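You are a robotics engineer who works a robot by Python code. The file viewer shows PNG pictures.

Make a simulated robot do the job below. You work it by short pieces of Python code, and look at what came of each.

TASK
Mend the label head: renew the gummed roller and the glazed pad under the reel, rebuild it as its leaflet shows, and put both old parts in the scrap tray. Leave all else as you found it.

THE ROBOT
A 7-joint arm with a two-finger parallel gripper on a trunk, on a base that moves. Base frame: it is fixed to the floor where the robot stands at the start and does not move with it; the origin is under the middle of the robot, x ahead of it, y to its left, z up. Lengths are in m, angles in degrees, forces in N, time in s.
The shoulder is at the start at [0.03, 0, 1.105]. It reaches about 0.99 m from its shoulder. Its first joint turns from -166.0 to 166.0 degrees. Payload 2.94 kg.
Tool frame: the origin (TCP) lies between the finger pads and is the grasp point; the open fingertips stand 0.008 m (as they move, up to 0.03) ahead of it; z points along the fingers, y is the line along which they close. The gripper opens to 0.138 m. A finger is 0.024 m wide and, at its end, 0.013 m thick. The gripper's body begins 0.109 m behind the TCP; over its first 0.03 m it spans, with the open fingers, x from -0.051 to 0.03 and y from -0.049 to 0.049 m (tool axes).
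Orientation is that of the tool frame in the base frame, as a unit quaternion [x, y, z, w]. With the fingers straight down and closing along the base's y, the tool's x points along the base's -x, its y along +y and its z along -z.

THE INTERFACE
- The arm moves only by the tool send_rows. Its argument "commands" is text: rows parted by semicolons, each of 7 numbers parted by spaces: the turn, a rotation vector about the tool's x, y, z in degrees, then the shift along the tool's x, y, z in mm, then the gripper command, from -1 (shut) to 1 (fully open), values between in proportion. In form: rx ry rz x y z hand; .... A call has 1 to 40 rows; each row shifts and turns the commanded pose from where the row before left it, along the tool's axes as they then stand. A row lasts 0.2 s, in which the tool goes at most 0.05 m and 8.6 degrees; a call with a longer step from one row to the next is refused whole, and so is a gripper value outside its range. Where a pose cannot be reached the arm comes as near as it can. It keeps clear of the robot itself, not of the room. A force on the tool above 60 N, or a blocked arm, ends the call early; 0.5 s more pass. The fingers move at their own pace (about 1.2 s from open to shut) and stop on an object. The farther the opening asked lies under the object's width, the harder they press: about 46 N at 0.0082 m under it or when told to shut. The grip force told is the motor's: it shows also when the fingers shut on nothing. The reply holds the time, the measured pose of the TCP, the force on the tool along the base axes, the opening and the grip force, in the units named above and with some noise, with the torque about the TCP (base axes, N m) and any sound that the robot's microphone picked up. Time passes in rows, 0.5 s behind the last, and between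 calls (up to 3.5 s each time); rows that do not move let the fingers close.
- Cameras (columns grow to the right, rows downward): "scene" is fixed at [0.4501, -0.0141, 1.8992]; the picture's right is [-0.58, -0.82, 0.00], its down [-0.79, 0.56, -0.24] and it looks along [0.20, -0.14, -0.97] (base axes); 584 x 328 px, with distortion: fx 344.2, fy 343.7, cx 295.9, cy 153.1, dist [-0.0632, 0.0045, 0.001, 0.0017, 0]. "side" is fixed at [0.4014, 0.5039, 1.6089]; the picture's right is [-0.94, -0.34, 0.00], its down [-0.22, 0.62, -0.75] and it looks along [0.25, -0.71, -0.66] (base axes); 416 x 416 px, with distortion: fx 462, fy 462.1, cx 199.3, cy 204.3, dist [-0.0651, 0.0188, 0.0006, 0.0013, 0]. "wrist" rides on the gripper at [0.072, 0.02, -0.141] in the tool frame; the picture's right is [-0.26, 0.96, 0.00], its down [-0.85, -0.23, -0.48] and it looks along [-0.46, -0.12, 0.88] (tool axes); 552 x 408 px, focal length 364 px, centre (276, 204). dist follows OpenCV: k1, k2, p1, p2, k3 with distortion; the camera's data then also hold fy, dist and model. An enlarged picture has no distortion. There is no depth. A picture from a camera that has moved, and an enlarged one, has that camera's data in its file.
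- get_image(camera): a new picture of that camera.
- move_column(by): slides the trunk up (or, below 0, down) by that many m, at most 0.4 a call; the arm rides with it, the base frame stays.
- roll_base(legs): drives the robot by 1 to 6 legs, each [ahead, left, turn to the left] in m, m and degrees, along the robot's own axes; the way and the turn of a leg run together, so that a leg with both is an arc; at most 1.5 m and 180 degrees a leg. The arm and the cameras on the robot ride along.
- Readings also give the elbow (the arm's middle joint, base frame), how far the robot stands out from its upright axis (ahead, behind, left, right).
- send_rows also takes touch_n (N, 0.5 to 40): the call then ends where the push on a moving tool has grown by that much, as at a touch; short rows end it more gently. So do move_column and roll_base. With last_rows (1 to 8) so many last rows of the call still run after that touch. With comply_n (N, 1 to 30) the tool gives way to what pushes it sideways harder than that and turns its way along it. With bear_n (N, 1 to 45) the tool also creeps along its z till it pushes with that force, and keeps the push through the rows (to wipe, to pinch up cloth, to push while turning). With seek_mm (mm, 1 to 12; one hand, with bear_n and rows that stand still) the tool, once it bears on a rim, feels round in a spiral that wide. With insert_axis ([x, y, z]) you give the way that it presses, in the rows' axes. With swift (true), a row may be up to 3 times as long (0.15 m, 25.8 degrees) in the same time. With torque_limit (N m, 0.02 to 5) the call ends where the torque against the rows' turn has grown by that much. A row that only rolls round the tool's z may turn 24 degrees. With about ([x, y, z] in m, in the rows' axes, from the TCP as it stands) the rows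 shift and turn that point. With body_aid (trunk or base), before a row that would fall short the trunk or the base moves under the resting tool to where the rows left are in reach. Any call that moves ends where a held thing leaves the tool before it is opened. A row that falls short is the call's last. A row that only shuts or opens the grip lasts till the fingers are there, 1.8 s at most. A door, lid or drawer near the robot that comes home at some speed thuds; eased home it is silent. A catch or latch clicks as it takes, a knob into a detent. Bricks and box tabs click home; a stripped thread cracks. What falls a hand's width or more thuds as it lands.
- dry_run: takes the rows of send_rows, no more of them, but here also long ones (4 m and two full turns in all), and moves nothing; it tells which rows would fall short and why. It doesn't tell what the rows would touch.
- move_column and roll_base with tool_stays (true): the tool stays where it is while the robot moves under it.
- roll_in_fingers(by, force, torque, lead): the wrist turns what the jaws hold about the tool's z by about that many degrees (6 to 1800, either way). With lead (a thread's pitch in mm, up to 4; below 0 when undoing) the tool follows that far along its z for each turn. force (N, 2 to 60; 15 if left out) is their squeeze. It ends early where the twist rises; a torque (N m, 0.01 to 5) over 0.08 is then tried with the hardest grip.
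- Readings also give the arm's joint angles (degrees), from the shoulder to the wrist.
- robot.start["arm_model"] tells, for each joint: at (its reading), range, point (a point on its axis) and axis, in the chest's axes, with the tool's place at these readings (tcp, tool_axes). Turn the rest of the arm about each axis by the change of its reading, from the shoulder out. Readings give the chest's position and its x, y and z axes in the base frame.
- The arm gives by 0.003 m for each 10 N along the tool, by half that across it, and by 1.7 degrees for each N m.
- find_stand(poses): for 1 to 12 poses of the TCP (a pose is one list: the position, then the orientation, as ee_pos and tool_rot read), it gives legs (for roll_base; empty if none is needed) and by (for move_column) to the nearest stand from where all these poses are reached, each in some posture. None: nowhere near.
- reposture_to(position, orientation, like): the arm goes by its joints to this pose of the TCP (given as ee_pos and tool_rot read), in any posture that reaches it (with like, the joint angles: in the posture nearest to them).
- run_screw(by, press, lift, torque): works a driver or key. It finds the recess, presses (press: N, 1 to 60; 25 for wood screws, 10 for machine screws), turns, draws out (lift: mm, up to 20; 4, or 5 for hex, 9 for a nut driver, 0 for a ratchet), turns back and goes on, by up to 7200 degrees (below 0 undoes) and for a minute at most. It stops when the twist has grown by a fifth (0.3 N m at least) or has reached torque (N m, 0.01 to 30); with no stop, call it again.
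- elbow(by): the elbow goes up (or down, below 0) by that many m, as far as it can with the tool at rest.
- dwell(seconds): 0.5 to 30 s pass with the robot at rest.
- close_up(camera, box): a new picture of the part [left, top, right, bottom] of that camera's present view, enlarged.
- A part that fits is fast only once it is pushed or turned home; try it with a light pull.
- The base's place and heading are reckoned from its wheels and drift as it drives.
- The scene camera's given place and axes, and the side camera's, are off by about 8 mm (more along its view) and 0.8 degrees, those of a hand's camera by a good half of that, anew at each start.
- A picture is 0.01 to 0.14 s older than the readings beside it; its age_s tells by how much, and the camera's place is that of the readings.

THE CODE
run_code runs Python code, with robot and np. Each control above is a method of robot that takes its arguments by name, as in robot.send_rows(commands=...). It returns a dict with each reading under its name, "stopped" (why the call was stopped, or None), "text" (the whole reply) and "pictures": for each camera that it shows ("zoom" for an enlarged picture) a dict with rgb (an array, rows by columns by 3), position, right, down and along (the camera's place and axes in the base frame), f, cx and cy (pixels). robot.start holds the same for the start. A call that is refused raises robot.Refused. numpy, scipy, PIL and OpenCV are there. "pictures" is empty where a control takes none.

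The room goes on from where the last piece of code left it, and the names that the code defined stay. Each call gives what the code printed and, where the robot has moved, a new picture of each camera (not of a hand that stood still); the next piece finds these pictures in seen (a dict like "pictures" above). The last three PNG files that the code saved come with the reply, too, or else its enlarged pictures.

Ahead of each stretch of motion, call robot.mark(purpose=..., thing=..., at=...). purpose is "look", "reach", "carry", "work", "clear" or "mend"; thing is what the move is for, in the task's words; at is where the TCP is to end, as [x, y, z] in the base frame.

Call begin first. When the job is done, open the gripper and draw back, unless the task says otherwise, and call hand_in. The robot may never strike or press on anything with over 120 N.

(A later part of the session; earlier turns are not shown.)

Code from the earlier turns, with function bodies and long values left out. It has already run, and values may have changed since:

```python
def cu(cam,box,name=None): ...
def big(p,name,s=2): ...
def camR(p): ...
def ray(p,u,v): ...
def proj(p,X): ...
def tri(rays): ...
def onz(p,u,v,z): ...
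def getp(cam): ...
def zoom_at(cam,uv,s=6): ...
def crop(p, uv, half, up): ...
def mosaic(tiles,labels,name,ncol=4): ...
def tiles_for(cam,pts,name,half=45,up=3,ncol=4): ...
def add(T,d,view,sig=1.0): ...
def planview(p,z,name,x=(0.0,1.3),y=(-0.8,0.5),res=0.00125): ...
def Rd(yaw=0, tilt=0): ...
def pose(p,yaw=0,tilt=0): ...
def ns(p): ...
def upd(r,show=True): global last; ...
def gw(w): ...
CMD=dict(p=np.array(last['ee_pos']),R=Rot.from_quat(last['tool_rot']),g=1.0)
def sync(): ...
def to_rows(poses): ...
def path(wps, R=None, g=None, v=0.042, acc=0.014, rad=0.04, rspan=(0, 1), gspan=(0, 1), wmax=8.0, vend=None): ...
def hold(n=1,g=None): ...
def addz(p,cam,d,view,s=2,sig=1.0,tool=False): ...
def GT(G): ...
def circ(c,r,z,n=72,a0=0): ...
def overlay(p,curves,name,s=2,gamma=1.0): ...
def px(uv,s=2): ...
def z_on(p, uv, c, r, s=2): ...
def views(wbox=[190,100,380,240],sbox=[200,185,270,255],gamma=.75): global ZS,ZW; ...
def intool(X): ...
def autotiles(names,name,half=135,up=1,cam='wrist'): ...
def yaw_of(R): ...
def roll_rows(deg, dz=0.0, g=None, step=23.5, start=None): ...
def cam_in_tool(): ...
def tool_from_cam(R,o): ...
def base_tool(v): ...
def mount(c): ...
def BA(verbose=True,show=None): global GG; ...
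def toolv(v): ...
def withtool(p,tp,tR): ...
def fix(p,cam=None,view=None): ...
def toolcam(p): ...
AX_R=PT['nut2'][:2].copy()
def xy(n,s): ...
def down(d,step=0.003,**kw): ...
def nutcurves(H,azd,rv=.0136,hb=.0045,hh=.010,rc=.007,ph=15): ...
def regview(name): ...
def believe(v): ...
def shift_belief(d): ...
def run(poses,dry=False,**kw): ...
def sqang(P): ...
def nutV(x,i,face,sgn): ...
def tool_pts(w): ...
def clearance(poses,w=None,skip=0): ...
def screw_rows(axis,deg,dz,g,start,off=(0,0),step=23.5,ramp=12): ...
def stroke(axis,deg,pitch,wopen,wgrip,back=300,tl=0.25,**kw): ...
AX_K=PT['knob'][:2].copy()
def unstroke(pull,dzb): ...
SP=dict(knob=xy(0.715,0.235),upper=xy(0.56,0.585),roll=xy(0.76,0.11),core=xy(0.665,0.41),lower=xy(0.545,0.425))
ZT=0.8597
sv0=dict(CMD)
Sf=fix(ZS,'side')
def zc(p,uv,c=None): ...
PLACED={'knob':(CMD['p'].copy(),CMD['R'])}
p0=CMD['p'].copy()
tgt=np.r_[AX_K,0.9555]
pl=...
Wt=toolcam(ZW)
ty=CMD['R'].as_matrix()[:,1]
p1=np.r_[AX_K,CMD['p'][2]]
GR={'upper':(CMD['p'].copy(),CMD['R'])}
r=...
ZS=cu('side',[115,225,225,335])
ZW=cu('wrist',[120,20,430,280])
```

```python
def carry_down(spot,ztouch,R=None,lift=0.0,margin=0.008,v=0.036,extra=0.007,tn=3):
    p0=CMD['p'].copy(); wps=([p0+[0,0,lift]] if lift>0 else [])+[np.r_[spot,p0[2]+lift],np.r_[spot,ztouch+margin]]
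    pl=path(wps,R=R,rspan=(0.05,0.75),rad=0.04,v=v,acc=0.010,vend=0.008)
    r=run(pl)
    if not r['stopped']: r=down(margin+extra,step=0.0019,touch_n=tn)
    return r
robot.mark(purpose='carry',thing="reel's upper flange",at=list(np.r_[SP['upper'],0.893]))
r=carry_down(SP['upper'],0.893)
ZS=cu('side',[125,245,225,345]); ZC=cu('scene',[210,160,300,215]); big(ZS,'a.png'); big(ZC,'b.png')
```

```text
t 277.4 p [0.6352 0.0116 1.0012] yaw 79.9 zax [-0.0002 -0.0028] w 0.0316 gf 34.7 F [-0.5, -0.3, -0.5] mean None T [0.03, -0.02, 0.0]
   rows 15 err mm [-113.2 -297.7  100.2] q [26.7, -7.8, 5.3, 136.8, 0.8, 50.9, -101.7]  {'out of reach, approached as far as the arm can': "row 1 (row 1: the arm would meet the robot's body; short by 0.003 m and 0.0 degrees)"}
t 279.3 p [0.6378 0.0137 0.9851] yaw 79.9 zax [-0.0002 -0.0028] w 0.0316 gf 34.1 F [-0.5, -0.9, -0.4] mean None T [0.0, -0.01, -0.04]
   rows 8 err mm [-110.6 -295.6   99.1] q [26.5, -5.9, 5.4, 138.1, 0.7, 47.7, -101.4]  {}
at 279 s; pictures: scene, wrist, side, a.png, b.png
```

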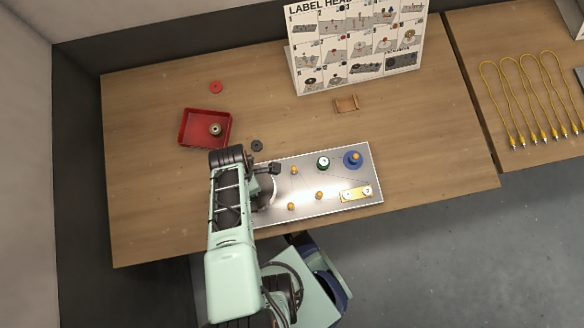

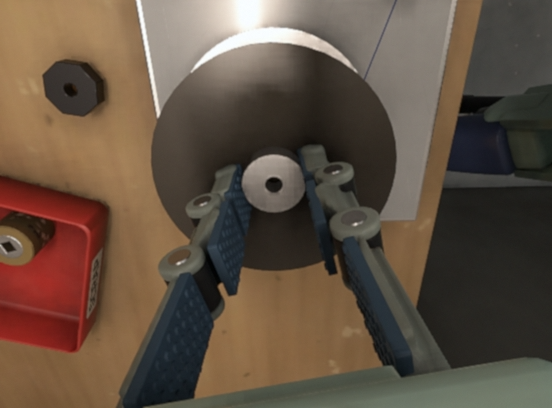

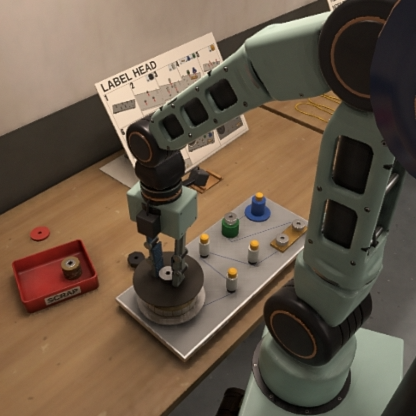

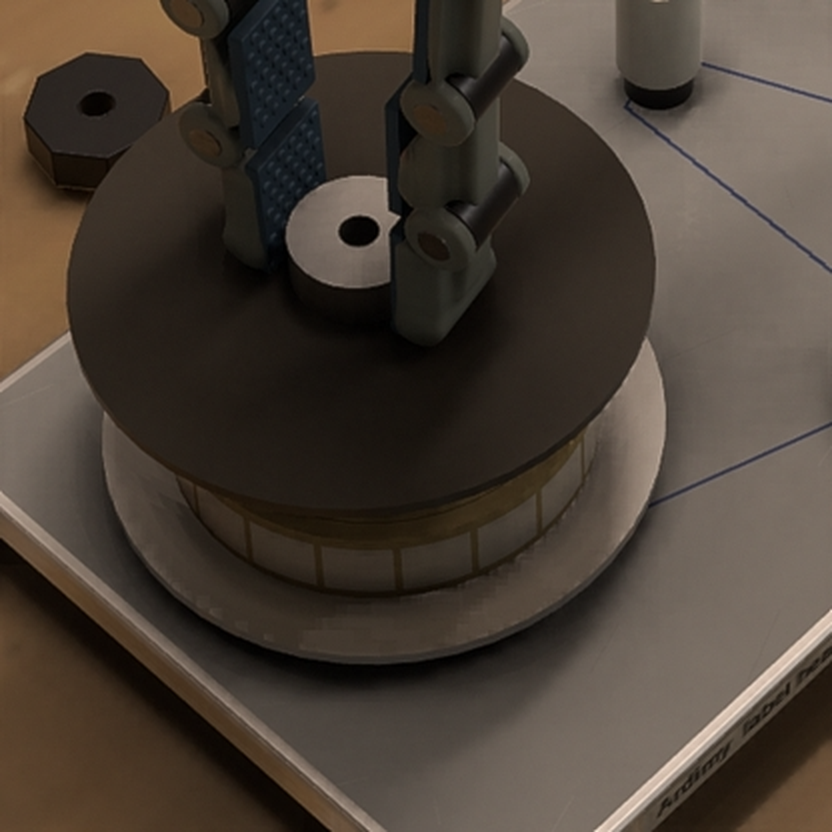

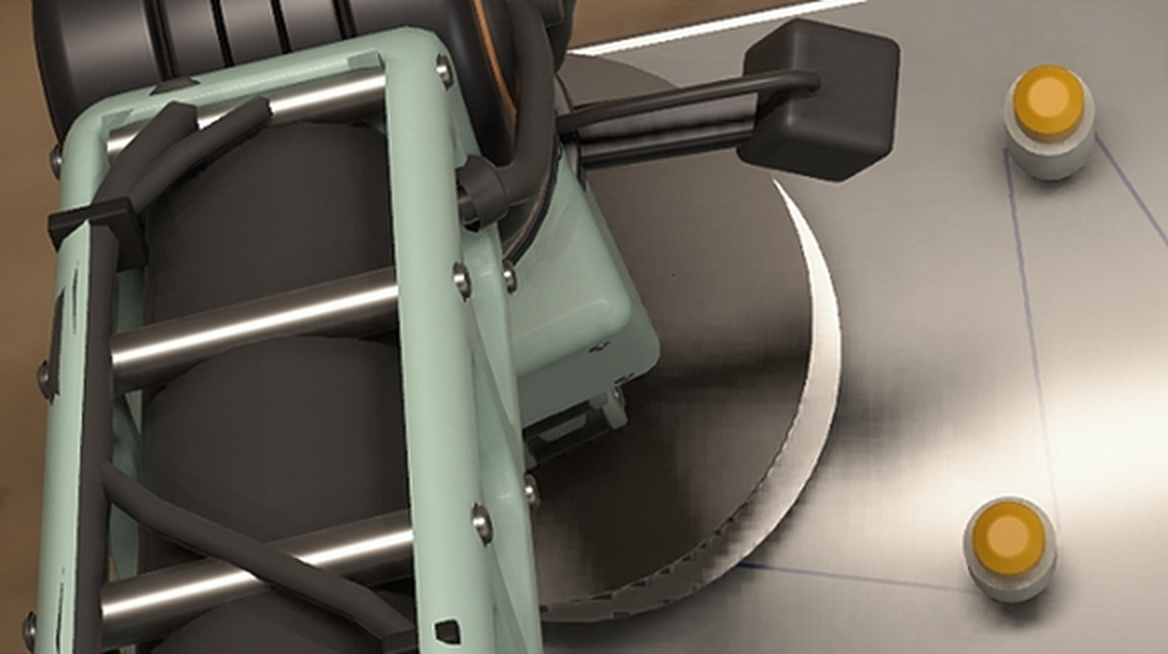

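```python
_run=run
def run(poses,dry=False,check=True,**kw):
    if dry: return _run(poses,dry=True)
    if check and len(poses)>3:
        t=robot.dry_run(commands=to_rows(poses))['text']
        if 'every row is in reach' not in t: raise RuntimeError(t)
    r=_run(poses,**kw)
    if any(k.startswith('out of reach') for k in r):
        sync(); r['stopped']=r['stopped'] or 'out of reach'
    return r
CMD['p']=np.array([0.6375,0.0140,0.9855]); CMD['R']=Rd(80)
print(ns(CMD['p']))
p0=CMD['p'].copy()
for wps in ([np.r_[xy(0.605,0.30),0.997],np.r_[xy(0.605,0.45),0.99],np.r_[SP['upper'],0.95],np.r_[SP['upper'],0.901]],
            [np.r_[xy(0.62,0.30),0.997],np.r_[xy(0.62,0.45),0.99],np.r_[SP['upper'],0.95],np.r_[SP['upper'],0.901]]):
    pl=path(wps,rad=0.04,v=0.036,acc=0.01,vend=0.008); run(pl,dry=True)
```

```text
[0.5777 0.27  ]
every row is in reach
every row is in reach
at 279 s; pictures: scene, wrist, side
```

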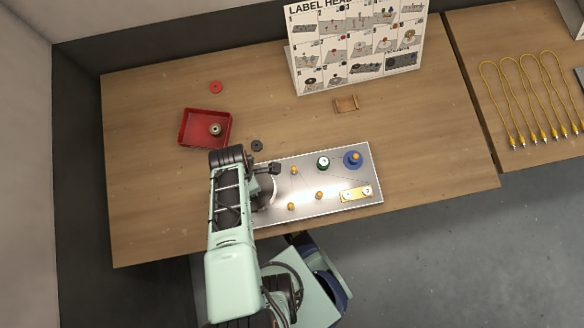

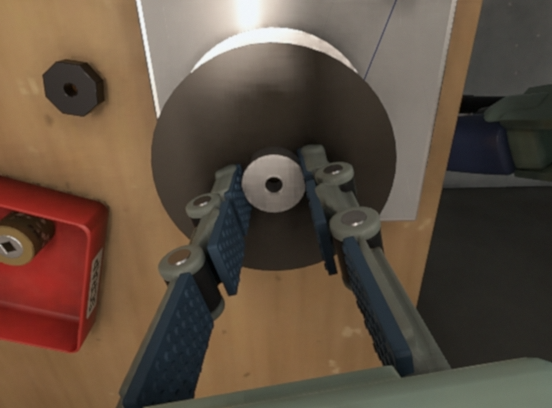

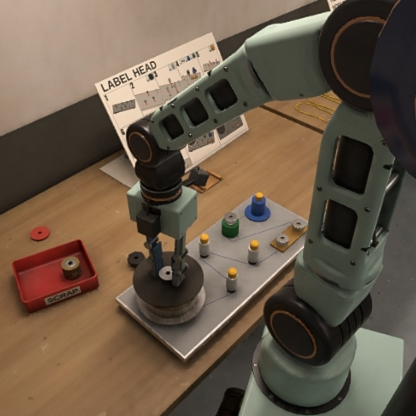

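```python
SP['upper']=xy(0.575,0.585)
pl=path([np.r_[xy(0.62,0.30),0.997],np.r_[xy(0.62,0.45),0.99],np.r_[SP['upper'],0.95],np.r_[SP['upper'],0.901]],rad=0.04,v=0.036,acc=0.01,vend=0.008)
robot.mark(purpose='carry',thing="reel's upper flange",at=list(np.r_[SP['upper'],0.893]))
r=run(pl)
if not r['stopped']: r=down(0.015,step=0.0019,touch_n=3)
ZS=cu('side',[125,245,225,345]); ZC=cu('scene',[210,160,300,215]); big(ZS,'a.png'); big(ZC,'b.png')
```

```text
t 282.6 p [0.7616 0.3017 0.9011] yaw 79.8 zax [0.0018 0.0041] w 0.0316 gf 34.3 F [-0.1, -0.1, -0.8] mean None T [-0.03, -0.02, 0.0]
   rows 15 err mm [-0.6 -1.6  0.1] q [-8.4, 25.5, 20.9, 116.0, -13.3, 40.5, -42.2]  {}
t 284.4 p [0.7611 0.3018 0.893 ] yaw 79.8 zax [0.0046 0.0038] w 0.0316 gf 34.3 F [-0.4, 0.8, 0.1] mean None T [0.01, -0.03, -0.02]
   rows 8 err mm [-1.1 -1.5  0. ] q [-8.8, 26.5, 20.5, 116.3, -14.0, 39.3, -41.7] STOP: stopped in row 6: the force on the tool changed by as much as was asked; the commanded pose now lies on the row's line, as far along as the tool got {}
at 284 s; pictures: scene, wrist, side, a.png, b.png
```

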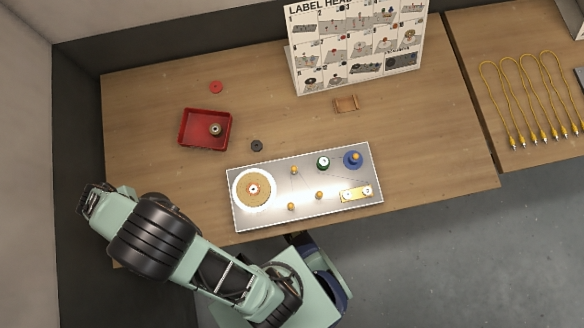

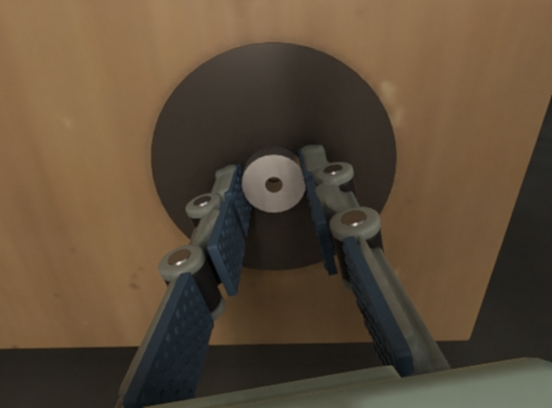

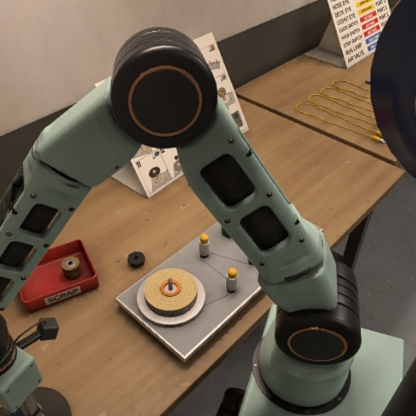

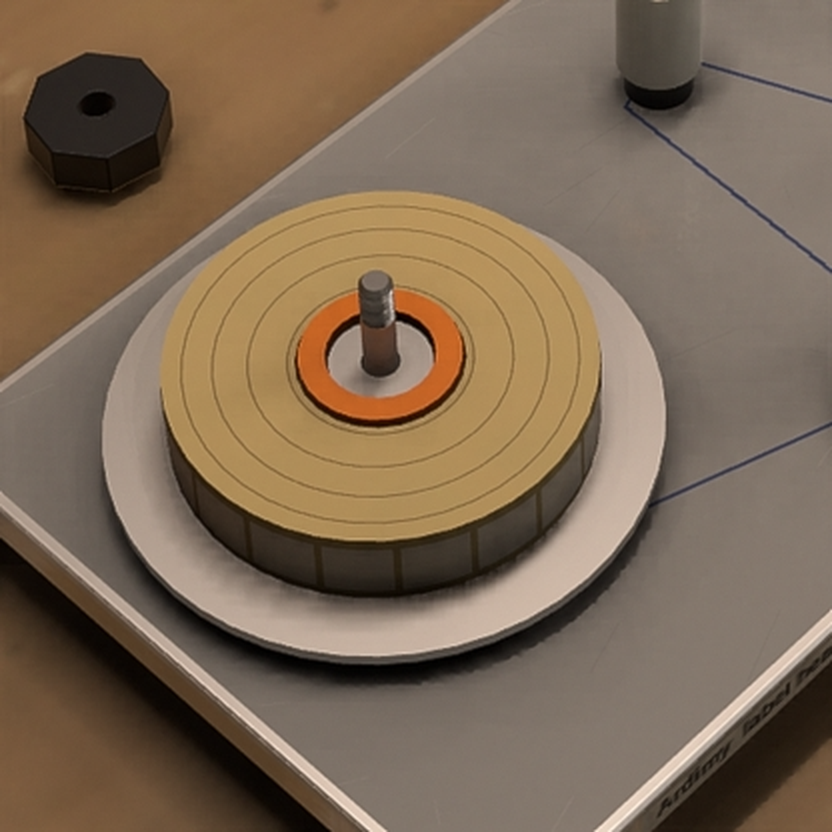

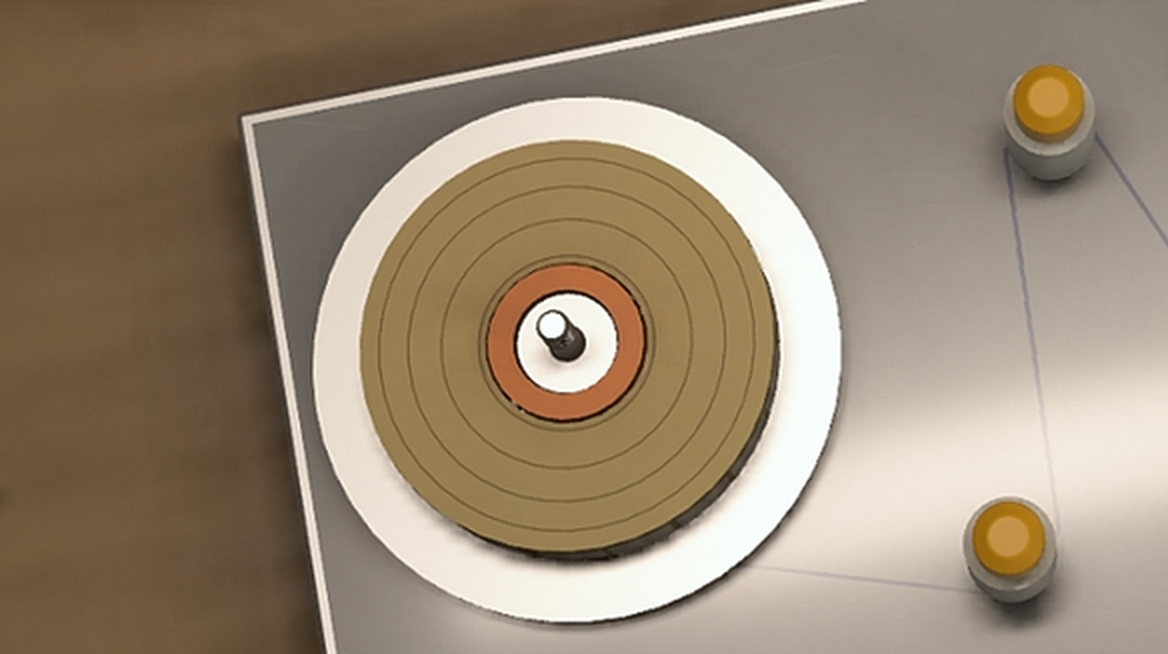

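```python
Sf=fix(ZS,'side'); Cf=fix(ZC,'scene')
print('roll top',z_on(Sf,(380,541),AX_K,.050),'roll bottom',z_on(Sf,(385,594),AX_K,.050),'core top',zc(Sf,(380,355)),'hub top',zc(Sf,(381,364)),'flange top',z_on(Sf,(390,656),AX_K,.065))
for nm,z,uvs in [('roll',.918,[(360,345),(772,345)]),('core',.9205,[(488,343),(644,343)]),('core in',.9205,[(514,342),(619,342)])]:
    A,B=[onz(Cf,*px(u),z) for u in uvs]; print(nm,np.linalg.norm(A-B)*1000)
PLACED['upper']=(CMD['p']+[-0.0008,-0.0013,0],CMD['R']); shift_belief([-0.0008,-0.0013,0])
p0=CMD['p'].copy()
robot.mark(purpose='clear',thing="reel's upper flange",at=list(p0+[0,0,0.05]))
r=run(hold(1,gw(0.046)))
tgt=np.r_[AX_K,0.9225]
pl=path([p0+[0,0,0.07],np.r_[xy(0.61,0.42),0.985],np.r_[AX_K,0.985],tgt],R=Rd(75),g=gw(0.120),gspan=(0.12,0.6),rad=0.035,v=0.04,acc=0.012,vend=0.007)
EXTRA=[(AX_R,.019,.938),(AX_K,.004,.947)]
print(np.array([q[0] for q in pl])[-8:],clearance(pl))
robot.mark(purpose='reach',thing='label roll',at=list(tgt))
r=run(pl+[pl[-1]])
ZW=cu('wrist',[110,50,440,300]); Wt=toolcam(ZW)
overlay(Wt,[circ([0,0],.050,0.9225-0.918),circ([0,0],.0028,0.9225-0.9466),circ([0,0],.0187,0.9225-0.9205)],'a.png',gamma=.8)
ZS=cu('side',[115,235,225,345]); big(ZS,'b.png')
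```

```text
roll top 0.9189693869653701 roll bottom 0.8994713030243556 core top (np.float64(0.9202268914740709), np.float64(0.13879617381338205)) hub top (np.float64(0.9169782437651249), np.float64(0.0546040847657455)) flange top 0.8978313771490556
roll 99.69578906827502
core 37.657012635032835
core in 25.34757992412848
t 284.9 p [0.7611 0.3018 0.893 ] yaw 79.8 zax [0.0046 0.0038] w 0.0459 gf 0.0 F [0.0, 0.5, -0.8] mean [0.08, -0.01, 0.03] T [0.02, 0.01, 0.0]
   rows 1 err mm [-0.3 -0.2  0. ] q [-8.8, 26.5, 20.5, 116.3, -14.0, 39.3, -41.7]  {}
[[0.7075 0.1099 0.985 ]
 [0.6843 0.0774 0.985 ]
 [0.6612 0.0449 0.985 ]
 [0.6427 0.0189 0.9797]
 [0.6354 0.0086 0.9581]
 [0.635  0.0081 0.9393]
 [0.635  0.0081 0.9274]
 [0.635  0.0081 0.9225]] [[ 13  33  64  80  85  90  95  96  96  96  91  69  51  39  34]
 [209 223 221 190 153 119  90  70  66  66  61  39  20   8   3]
 [235 245 257 240 214 177 138 101  69  50  51  57  57  57  57]]
t 288.3 p [0.6356 0.0088 0.9204] yaw 75.0 zax [0.0011 0.0084] w 0.1196 gf 0.1 F [0.7, 0.1, 0.2] mean None T [0.0, 0.01, 0.0]
   rows 16 err mm [ 0.6  0.7 -2.1] q [24.8, 3.3, 2.6, 142.3, 0.5, 34.6, -97.5]  {}
at 288 s; pictures: scene, wrist, side, a.png, b.png
```

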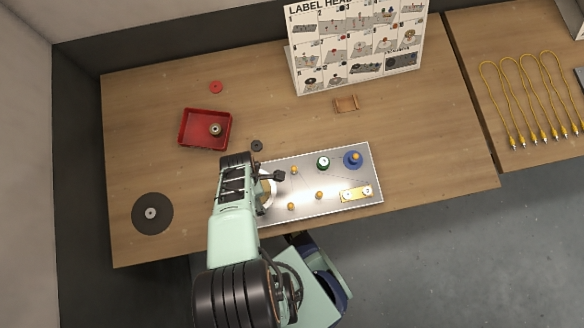

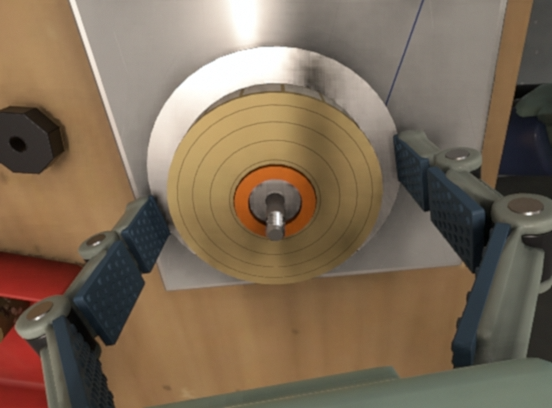

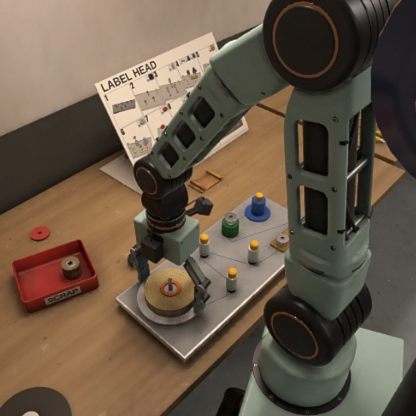

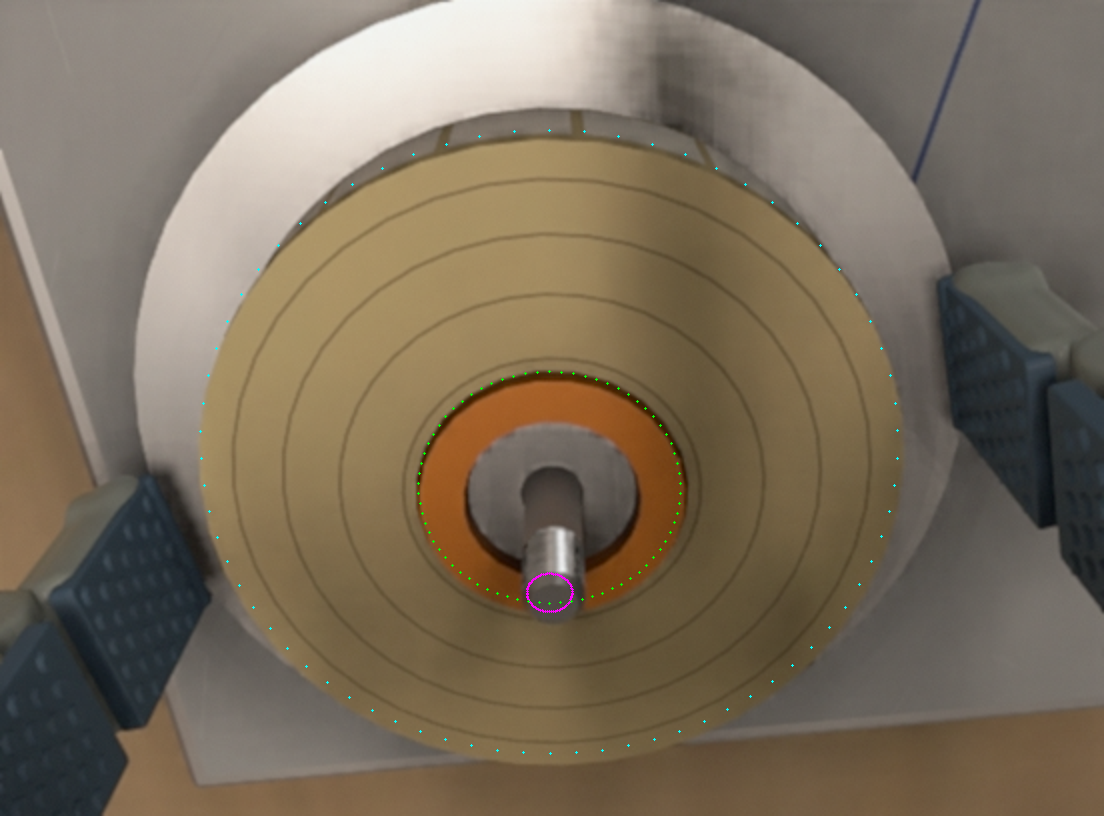

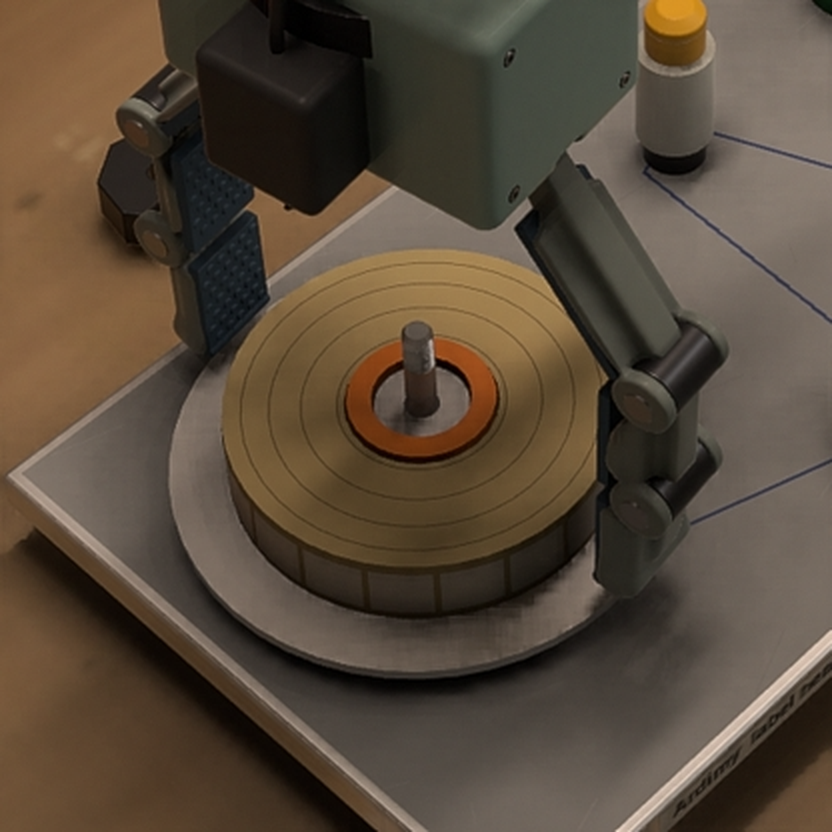

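```python
def ony(p,uv,y):
    o,d=ray(p,*px(uv)); return (o+d*(y-o[1])/d[1])*1000
def onx(p,uv,x):
    o,d=ray(p,*px(uv)); return (o+d*(x-o[0])/d[0])*1000
for uv,y,x in [((152,477),-.0598,.012),((210,600),-.0598,-.012),((939,280),.0598,.012),((952,430),.0598,-.012)]: print(ony(Wt,uv,y),onx(Wt,uv,x))
Sf=fix(ZS,'side')
print('stud top in tool at z=-25.5',onz(Wt,*px((552,602)),-0.0255)*1000, onz(Wt,*px((552,497)),0.0041)*1000)
```

```text
[ 12.2763 -59.8     14.19  ] [ 12.     -60.1426  14.8779]
[-10.665  -59.8     13.7308] [-12.     -61.024   16.1812]
[13.0098 59.8    12.7362] [12.     60.4101 15.256 ]
[-12.1805  59.8     15.3708] [-12.      59.7216  15.0418]
stud top in tool at z=-25.5 [ -0.4612   0.1703 -25.5   ] [-1.7273 -0.139   4.1   ]
at 288 s; pictures: none, as the robot has not moved
```

```python
shift_belief([0.0003,0.0003,-0.0015]); p1=np.r_[AX_K,0.9232]
robot.mark(purpose='work',thing='label roll',at=list(np.r_[AX_K,0.982]))
r=run([(p1,CMD['R'],gw(0.108)),(p1,CMD['R'],gw(0.093)),(p1,CMD['R'],gw(0.093))])
GR['roll']=(CMD['p'].copy(),CMD['R'])
ZW0=cu('wrist',[110,50,440,300])
if r['grasp_force']>15: r=down(-0.058,step=0.005,touch_n=15)
ZS=cu('side',[115,225,225,335]); big(ZS,'a.png'); ZW=cu('wrist',[110,50,440,300]); big(ZW,'b.png')
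```

```text
t 289.6 p [0.6344 0.0073 0.9235] yaw 75.0 zax [0.0023 0.0068] w 0.0985 gf 27.5 F [-0.2, 0.0, 0.1] mean [-0.36, -0.16, 0.17] T [0.0, -0.07, 0.02]
   rows 3 err mm [-0.6 -0.8  0.3] q [24.9, 2.8, 2.5, 142.4, 0.5, 34.9, -97.7]  {}
t 292.4 p [0.6347 0.0071 0.9803] yaw 75.0 zax [0.0011 0.0084] w 0.0985 gf 27.3 F [0.6, 0.2, -1.5] mean None T [0.0, -0.01, 0.0]
   rows 12 err mm [-0.3 -1.  -0.9] q [24.7, -5.3, 2.2, 138.3, 0.8, 47.1, -98.0]  {}
at 292 s; pictures: scene, wrist, side, a.png, b.png
```

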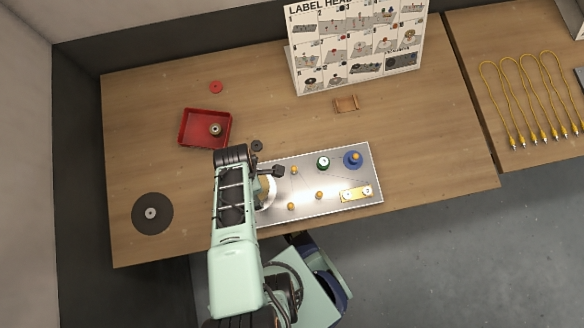

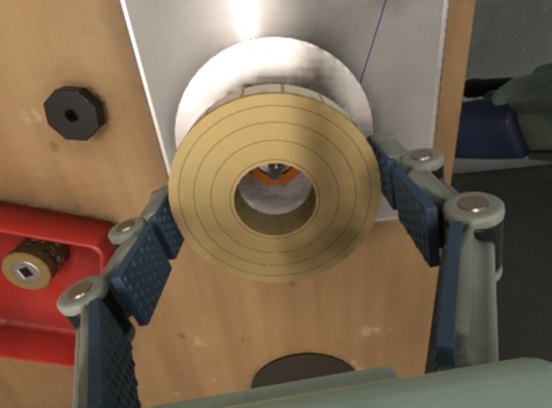

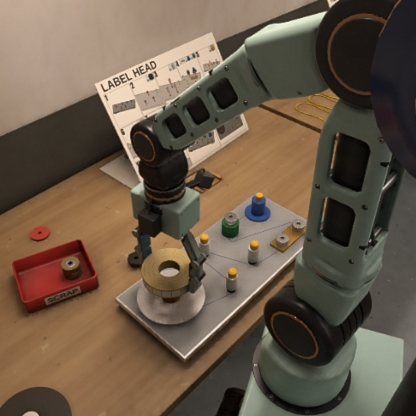

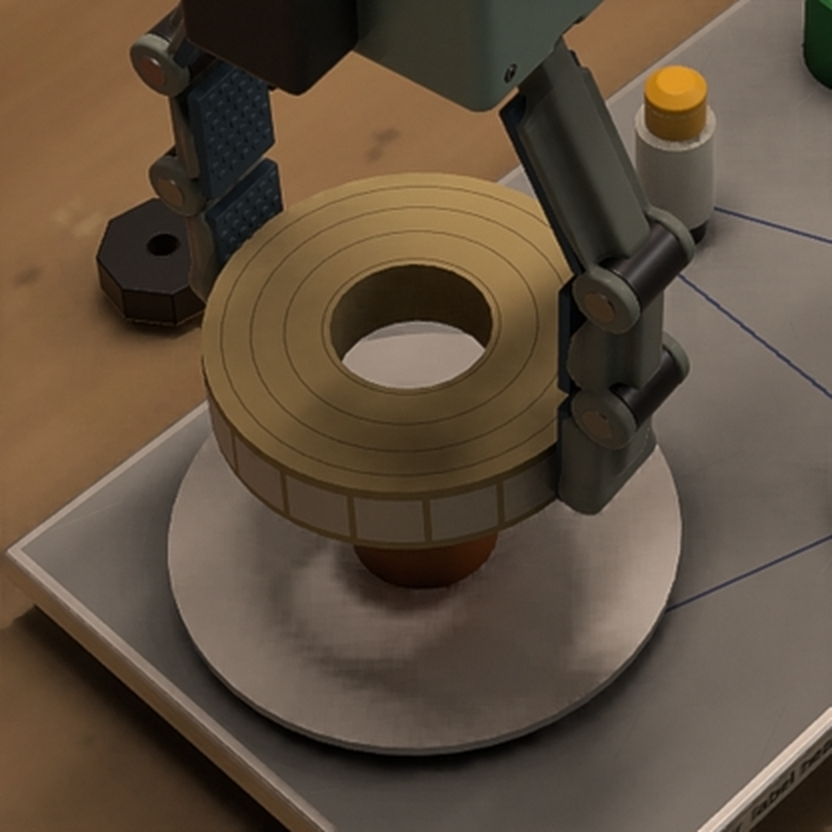

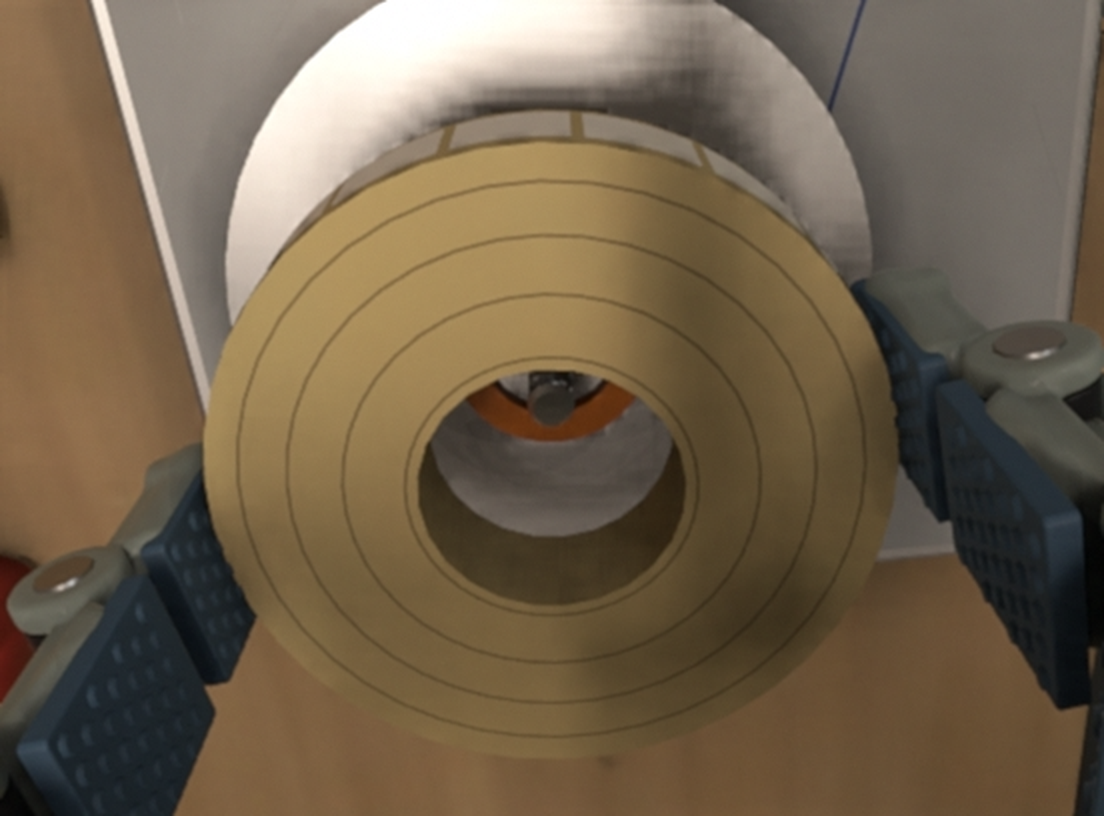

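```python
SP['roll']=xy(0.752,0.115)
robot.mark(purpose='carry',thing='label roll',at=list(np.r_[SP['roll'],0.8842]))
p0=CMD['p'].copy()
pl=path([np.r_[xy(0.65,0.215),0.99],np.r_[SP['roll'],0.975],np.r_[SP['roll'],0.8922]],rad=0.035,v=0.034,acc=0.01,vend=0.008)
r=run(pl)
if not r['stopped']: r=down(0.015,step=0.0019,touch_n=3)
ZS=cu('side',[125,245,225,345]); big(ZS,'a.png')
```

```text
t 295.4 p [ 0.7337 -0.1987  0.8924] yaw 75.0 zax [0. 0.] w 0.0985 gf 27.2 F [0.3, 0.2, -1.1] mean None T [0.03, 0.01, 0.01]
   rows 13 err mm [-0.8 -0.5  0.2] q [37.3, 30.4, -4.6, 107.1, 3.4, 42.4, -118.6]  {}
t 297.1 p [ 0.7342 -0.1991  0.8843] yaw 75.0 zax [-0.0012  0.0016] w 0.0985 gf 26.7 F [0.7, 0.3, -0.2] mean None T [0.04, 0.04, -0.01]
   rows 8 err mm [-0.3 -0.9  0. ] q [37.4, 31.3, -4.4, 107.1, 3.4, 41.7, -118.7] STOP: stopped in row 6: the force on the tool changed by as much as was asked; the commanded pose now lies on the row's line, as far along as the tool got {}
at 297 s; pictures: scene, wrist, side, a.png
```

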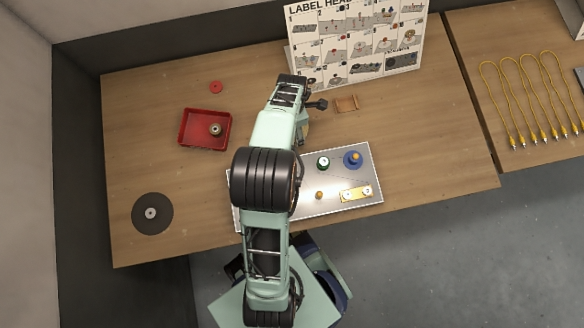

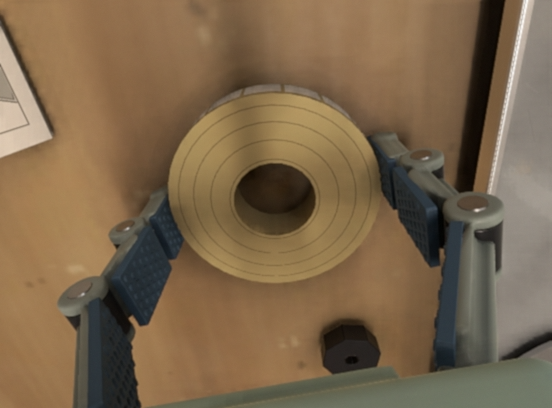

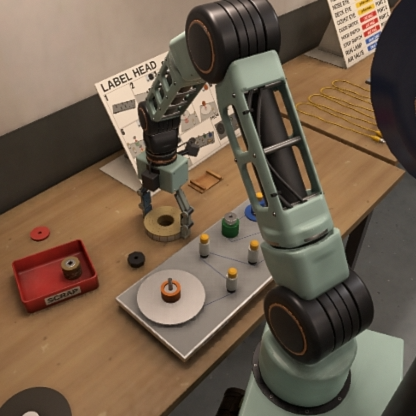

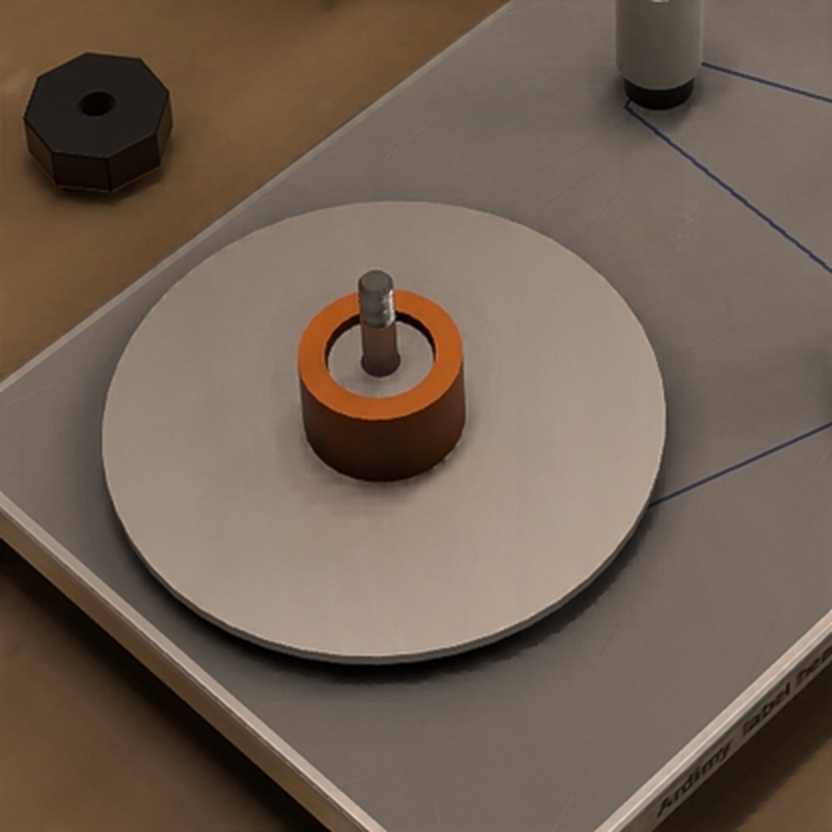

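```python
shift_belief([-0.0004,-0.0006,0]); PLACED['roll']=(CMD['p'].copy(),CMD['R']); p0=CMD['p'].copy()
robot.mark(purpose='clear',thing='label roll',at=list(p0+[0,0,0.05]))
r=run(hold(1,gw(0.114)))
tgt=np.r_[AX_K,0.9318]
pl=path([p0+[0,0,0.108],np.r_[AX_K,0.992],tgt],g=gw(0.054),gspan=(0.17,0.65),rad=0.03,v=0.038,acc=0.012,vend=0.007)
print(clearance(pl))
robot.mark(purpose='reach',thing="reel's orange core",at=list(tgt))
r=run(pl+[pl[-1]])
ZW=cu('wrist',[180,120,370,260]); Wt=toolcam(ZW)
overlay(Wt,[circ([0,0],.0188,0.9318-0.9203),circ([0,0],.0028,0.9318-0.9466)],'a.png',gamma=.8)
```

```text
t 297.9 p [ 0.7342 -0.199   0.8843] yaw 75.0 zax [-0.0012  0.0016] w 0.114 gf 0.1 F [0.0, 0.5, 0.0] mean [-0.18, -0.02, -0.14] T [-0.01, 0.0, 0.01]
   rows 1 err mm [ 0.1 -0.2  0. ] q [37.4, 31.3, -4.4, 107.1, 3.4, 41.7, -118.7]  {}
[[  4  24  55  92 104 104 103 103 103  99  78  60  48  43]
 [ 16  23  34  66  74  73  73  73  73  69  48  29  18  13]
 [ 51  52  54  67  48  31  27  46  23  19  25  26  26  26]]
t 301.1 p [0.6345 0.0083 0.9324] yaw 74.9 zax [-0.0008  0.0044] w 0.0535 gf 0.2 F [-0.4, 0.0, -0.3] mean None T [0.0, 0.0, 0.0]
   rows 15 err mm [-0.5  0.2  0.6] q [24.8, 1.2, 2.8, 141.9, 0.2, 37.0, -97.0]  {}
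at 301 s; pictures: scene, wrist, side, a.png
```

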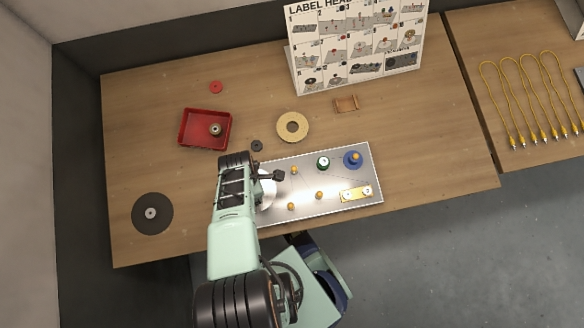

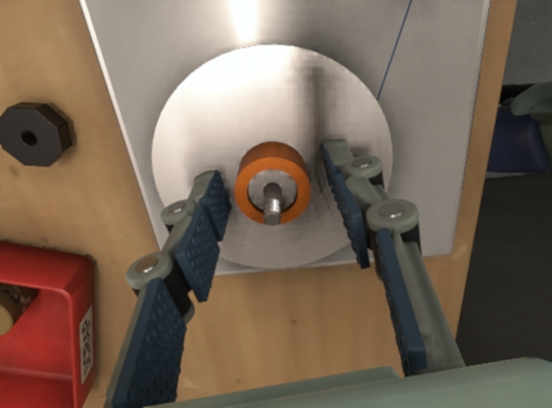

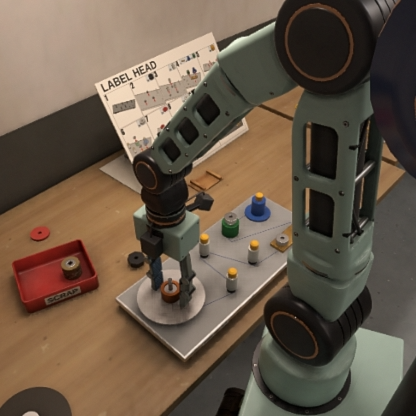

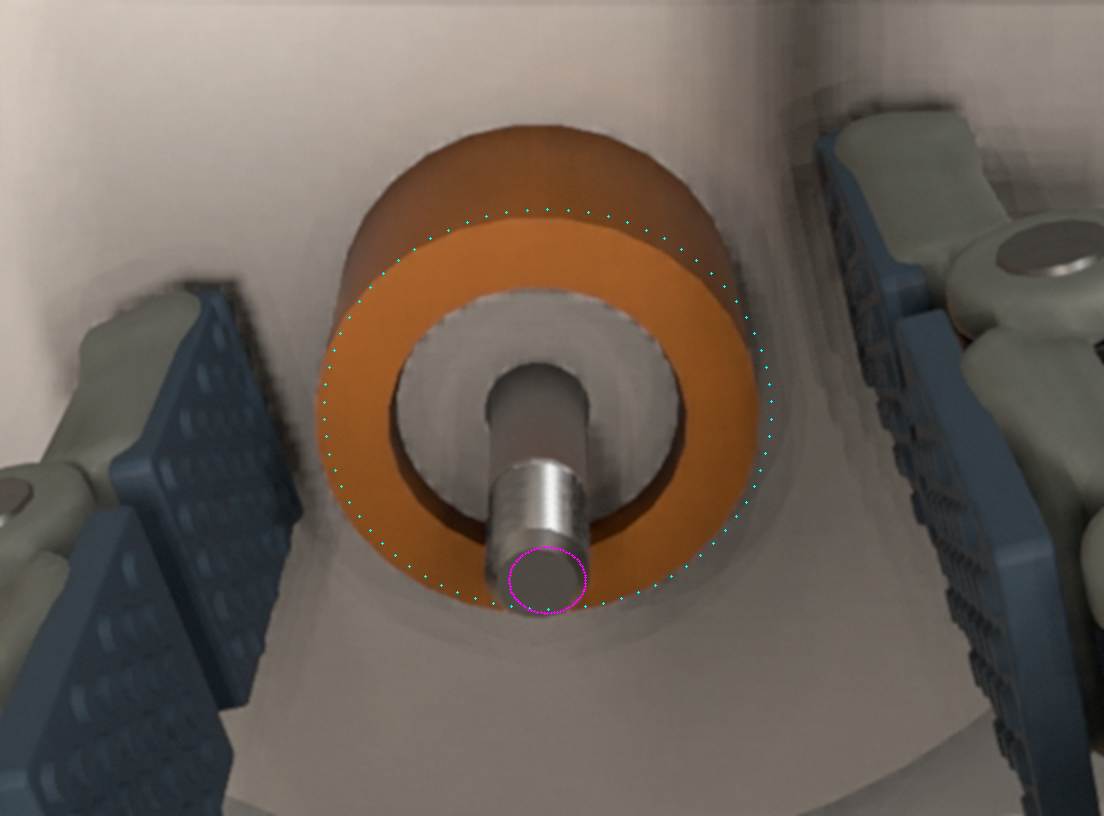

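```python
def trim(uv,z):
    o=onz(Wt,*px(uv),z); d=CMD['R'].apply([o[0],o[1],0]); print('offset in tool',o*1000); return d
d=trim((538,417),0.0118); CMD['p']=np.r_[AX_K-d[:2],CMD['p'][2]]; p1=np.r_[AX_K,CMD['p'][2]]
robot.mark(purpose='work',thing="reel's orange core",at=list(p1+[0,0,0.054]))
r=run([(p1,CMD['R'],gw(0.045)),(p1,CMD['R'],gw(0.031)),(p1,CMD['R'],gw(0.031))])
GR['core']=(CMD['p'].copy(),CMD['R'])
if r['grasp_force']>15: r=down(-0.025,step=0.005,touch_n=12)
if not r['stopped']:
    SP['core']=xy(0.662,0.415); zt=ZT+(p1[2]-0.8985)
    robot.mark(purpose='carry',thing="reel's orange core",at=list(np.r_[SP['core'],zt]))
    pl=path([np.r_[AX_K,0.992],np.r_[SP['core'],0.985],np.r_[SP['core'],zt+0.008]],rad=0.012,v=0.032,acc=0.01,vend=0.008)
    print(np.array([q[0] for q in pl])[:6])
    r=run(pl)
    if not r['stopped']: r=down(0.015,step=0.0019,touch_n=3)
ZS=cu('side',[125,245,225,345]); big(ZS,'a.png')
```

```text
offset in tool [ 0.3035 -0.7838 11.8   ]
t 302.3 p [0.636  0.008  0.9333] yaw 74.9 zax [-0.0008  0.0044] w 0.0372 gf 26.8 F [0.1, 0.7, -0.5] mean [0.21, -0.07, 0.13] T [0.02, -0.01, 0.0]
   rows 3 err mm [ 1.  -0.1  1.5] q [24.8, 1.4, 2.8, 141.7, 0.2, 37.0, -97.0]  {}
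t 303.7 p [0.6348 0.0067 0.9585] yaw 74.9 zax [-0.0008  0.0044] w 0.0372 gf 26.9 F [-0.2, 0.6, -0.1] mean None T [-0.03, -0.01, -0.02]
   rows 5 err mm [-0.2 -1.4  1.7] q [24.7, -2.2, 2.7, 140.1, 0.4, 42.2, -97.2]  {}
[[0.635  0.0081 0.9631]
 [0.635  0.0081 0.9785]
 [0.6475 0.0175 0.9914]
 [0.6706 0.035  0.9902]
 [0.6937 0.0524 0.989 ]
 [0.7167 0.0699 0.9879]]
t 306.6 p [0.7733 0.1112 0.9021] yaw 74.9 zax [-0.0008  0.0044] w 0.0372 gf 27.8 F [-0.2, 0.7, 0.2] mean None T [0.01, -0.01, 0.01]
   rows 13 err mm [ 0.1 -1.4  1.1] q [10.4, 20.9, 11.7, 121.9, -6.4, 37.9, -69.3]  {}
t 308.4 p [0.7739 0.1115 0.8947] yaw 74.9 zax [-0.0008  0.0044] w 0.0372 gf 27.6 F [0.4, 0.0, 0.5] mean None T [-0.01, 0.02, 0.01]
   rows 8 err mm [ 0.7 -1.1  0. ] q [10.2, 21.9, 11.5, 122.1, -6.8, 36.6, -69.0] STOP: stopped in row 7: the force on the tool changed by as much as was asked; the commanded pose now lies on the row's line, as far along as the tool got {}
at 308 s; pictures: scene, wrist, side, a.png
```

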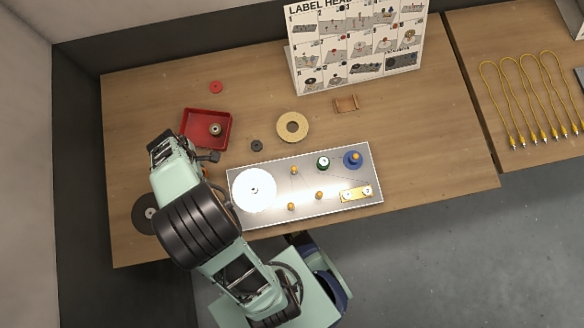

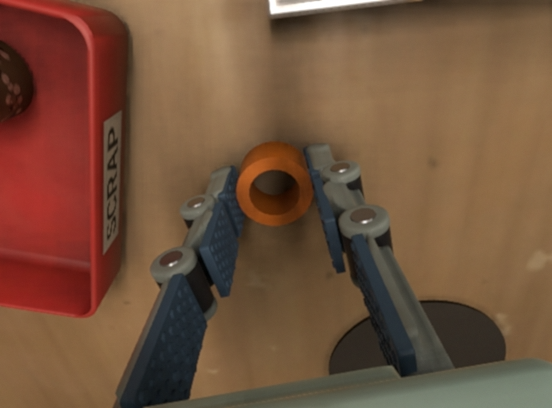

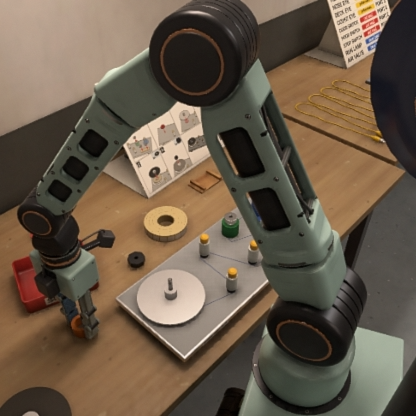

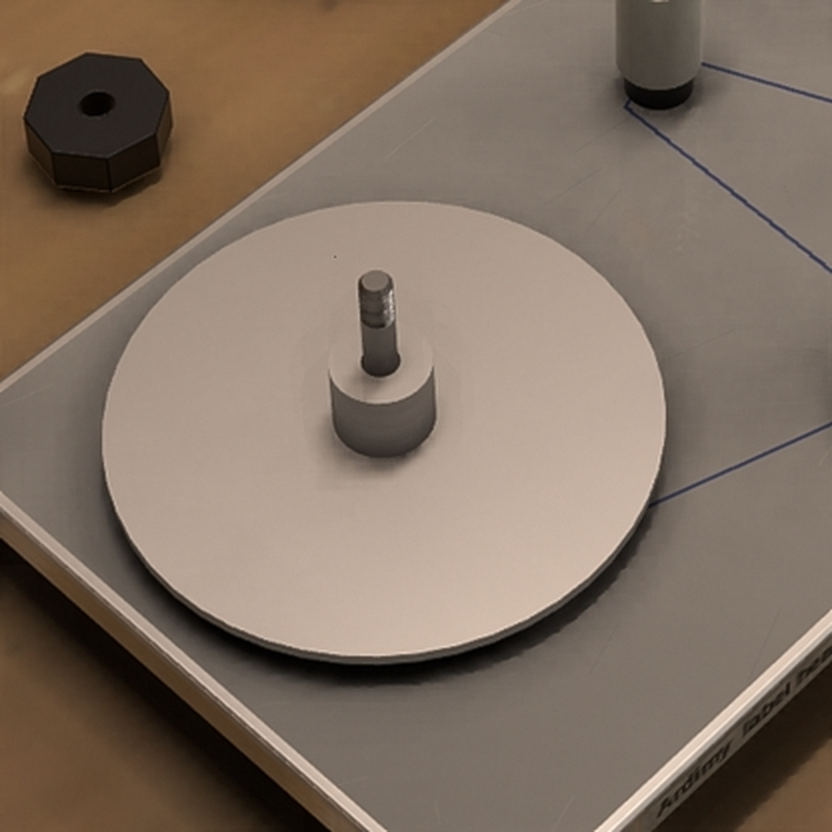

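```python
shift_belief([0.0002,-0.0008,-0.0002]); PLACED['core']=(CMD['p'].copy(),CMD['R']); p0=CMD['p'].copy()
robot.mark(purpose='clear',thing="reel's orange core",at=list(p0+[0,0,0.05]))
r=run(hold(1,gw(0.050)))
tgt=np.r_[AX_K,0.9318]
pl=path([p0+[0,0,0.092],np.r_[AX_K,0.992],tgt],g=gw(0.042),gspan=(0.2,0.6),rad=0.03,v=0.038,acc=0.012,vend=0.007)
print(clearance(pl))
robot.mark(purpose='reach',thing="reel's lower flange",at=list(tgt))
r=run(pl+[pl[-1]])
ZW=cu('wrist',[180,120,370,260]); Wt=toolcam(ZW)
overlay(Wt,[circ([0,0],.012,0.9318-0.917),circ([0,0],.0028,0.9318-0.9466)],'a.png',gamma=.8)
```

```text
t 308.9 p [0.7738 0.1115 0.8947] yaw 74.9 zax [-0.0008  0.0044] w 0.0501 gf 0.1 F [0.4, 0.1, 0.7] mean [0.08, 0.23, 0.41] T [-0.03, 0.0, 0.03]
   rows 1 err mm [ 0.4 -0.3  0.2] q [10.2, 21.9, 11.5, 122.1, -6.8, 36.6, -69.0]  {}
[[ 14  34  66  96 100 101 102  99  78  60  48  43]
 [ 59  59  69  80  70  70  72  69  48  29  18  13]
 [115 130 132 122  87  53  25  15  20  20  20  20]]
t 311.7 p [0.6359 0.0074 0.9297] yaw 74.9 zax [0.0016 0.0012] w 0.0423 gf 0.1 F [-1.0, 0.5, 0.9] mean None T [-0.01, -0.01, -0.01]
   rows 13 err mm [ 0.9 -0.7 -2.1] q [24.4, 1.7, 2.4, 142.0, 0.1, 36.4, -96.9]  {}
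at 312 s; pictures: scene, wrist, side, a.png
```

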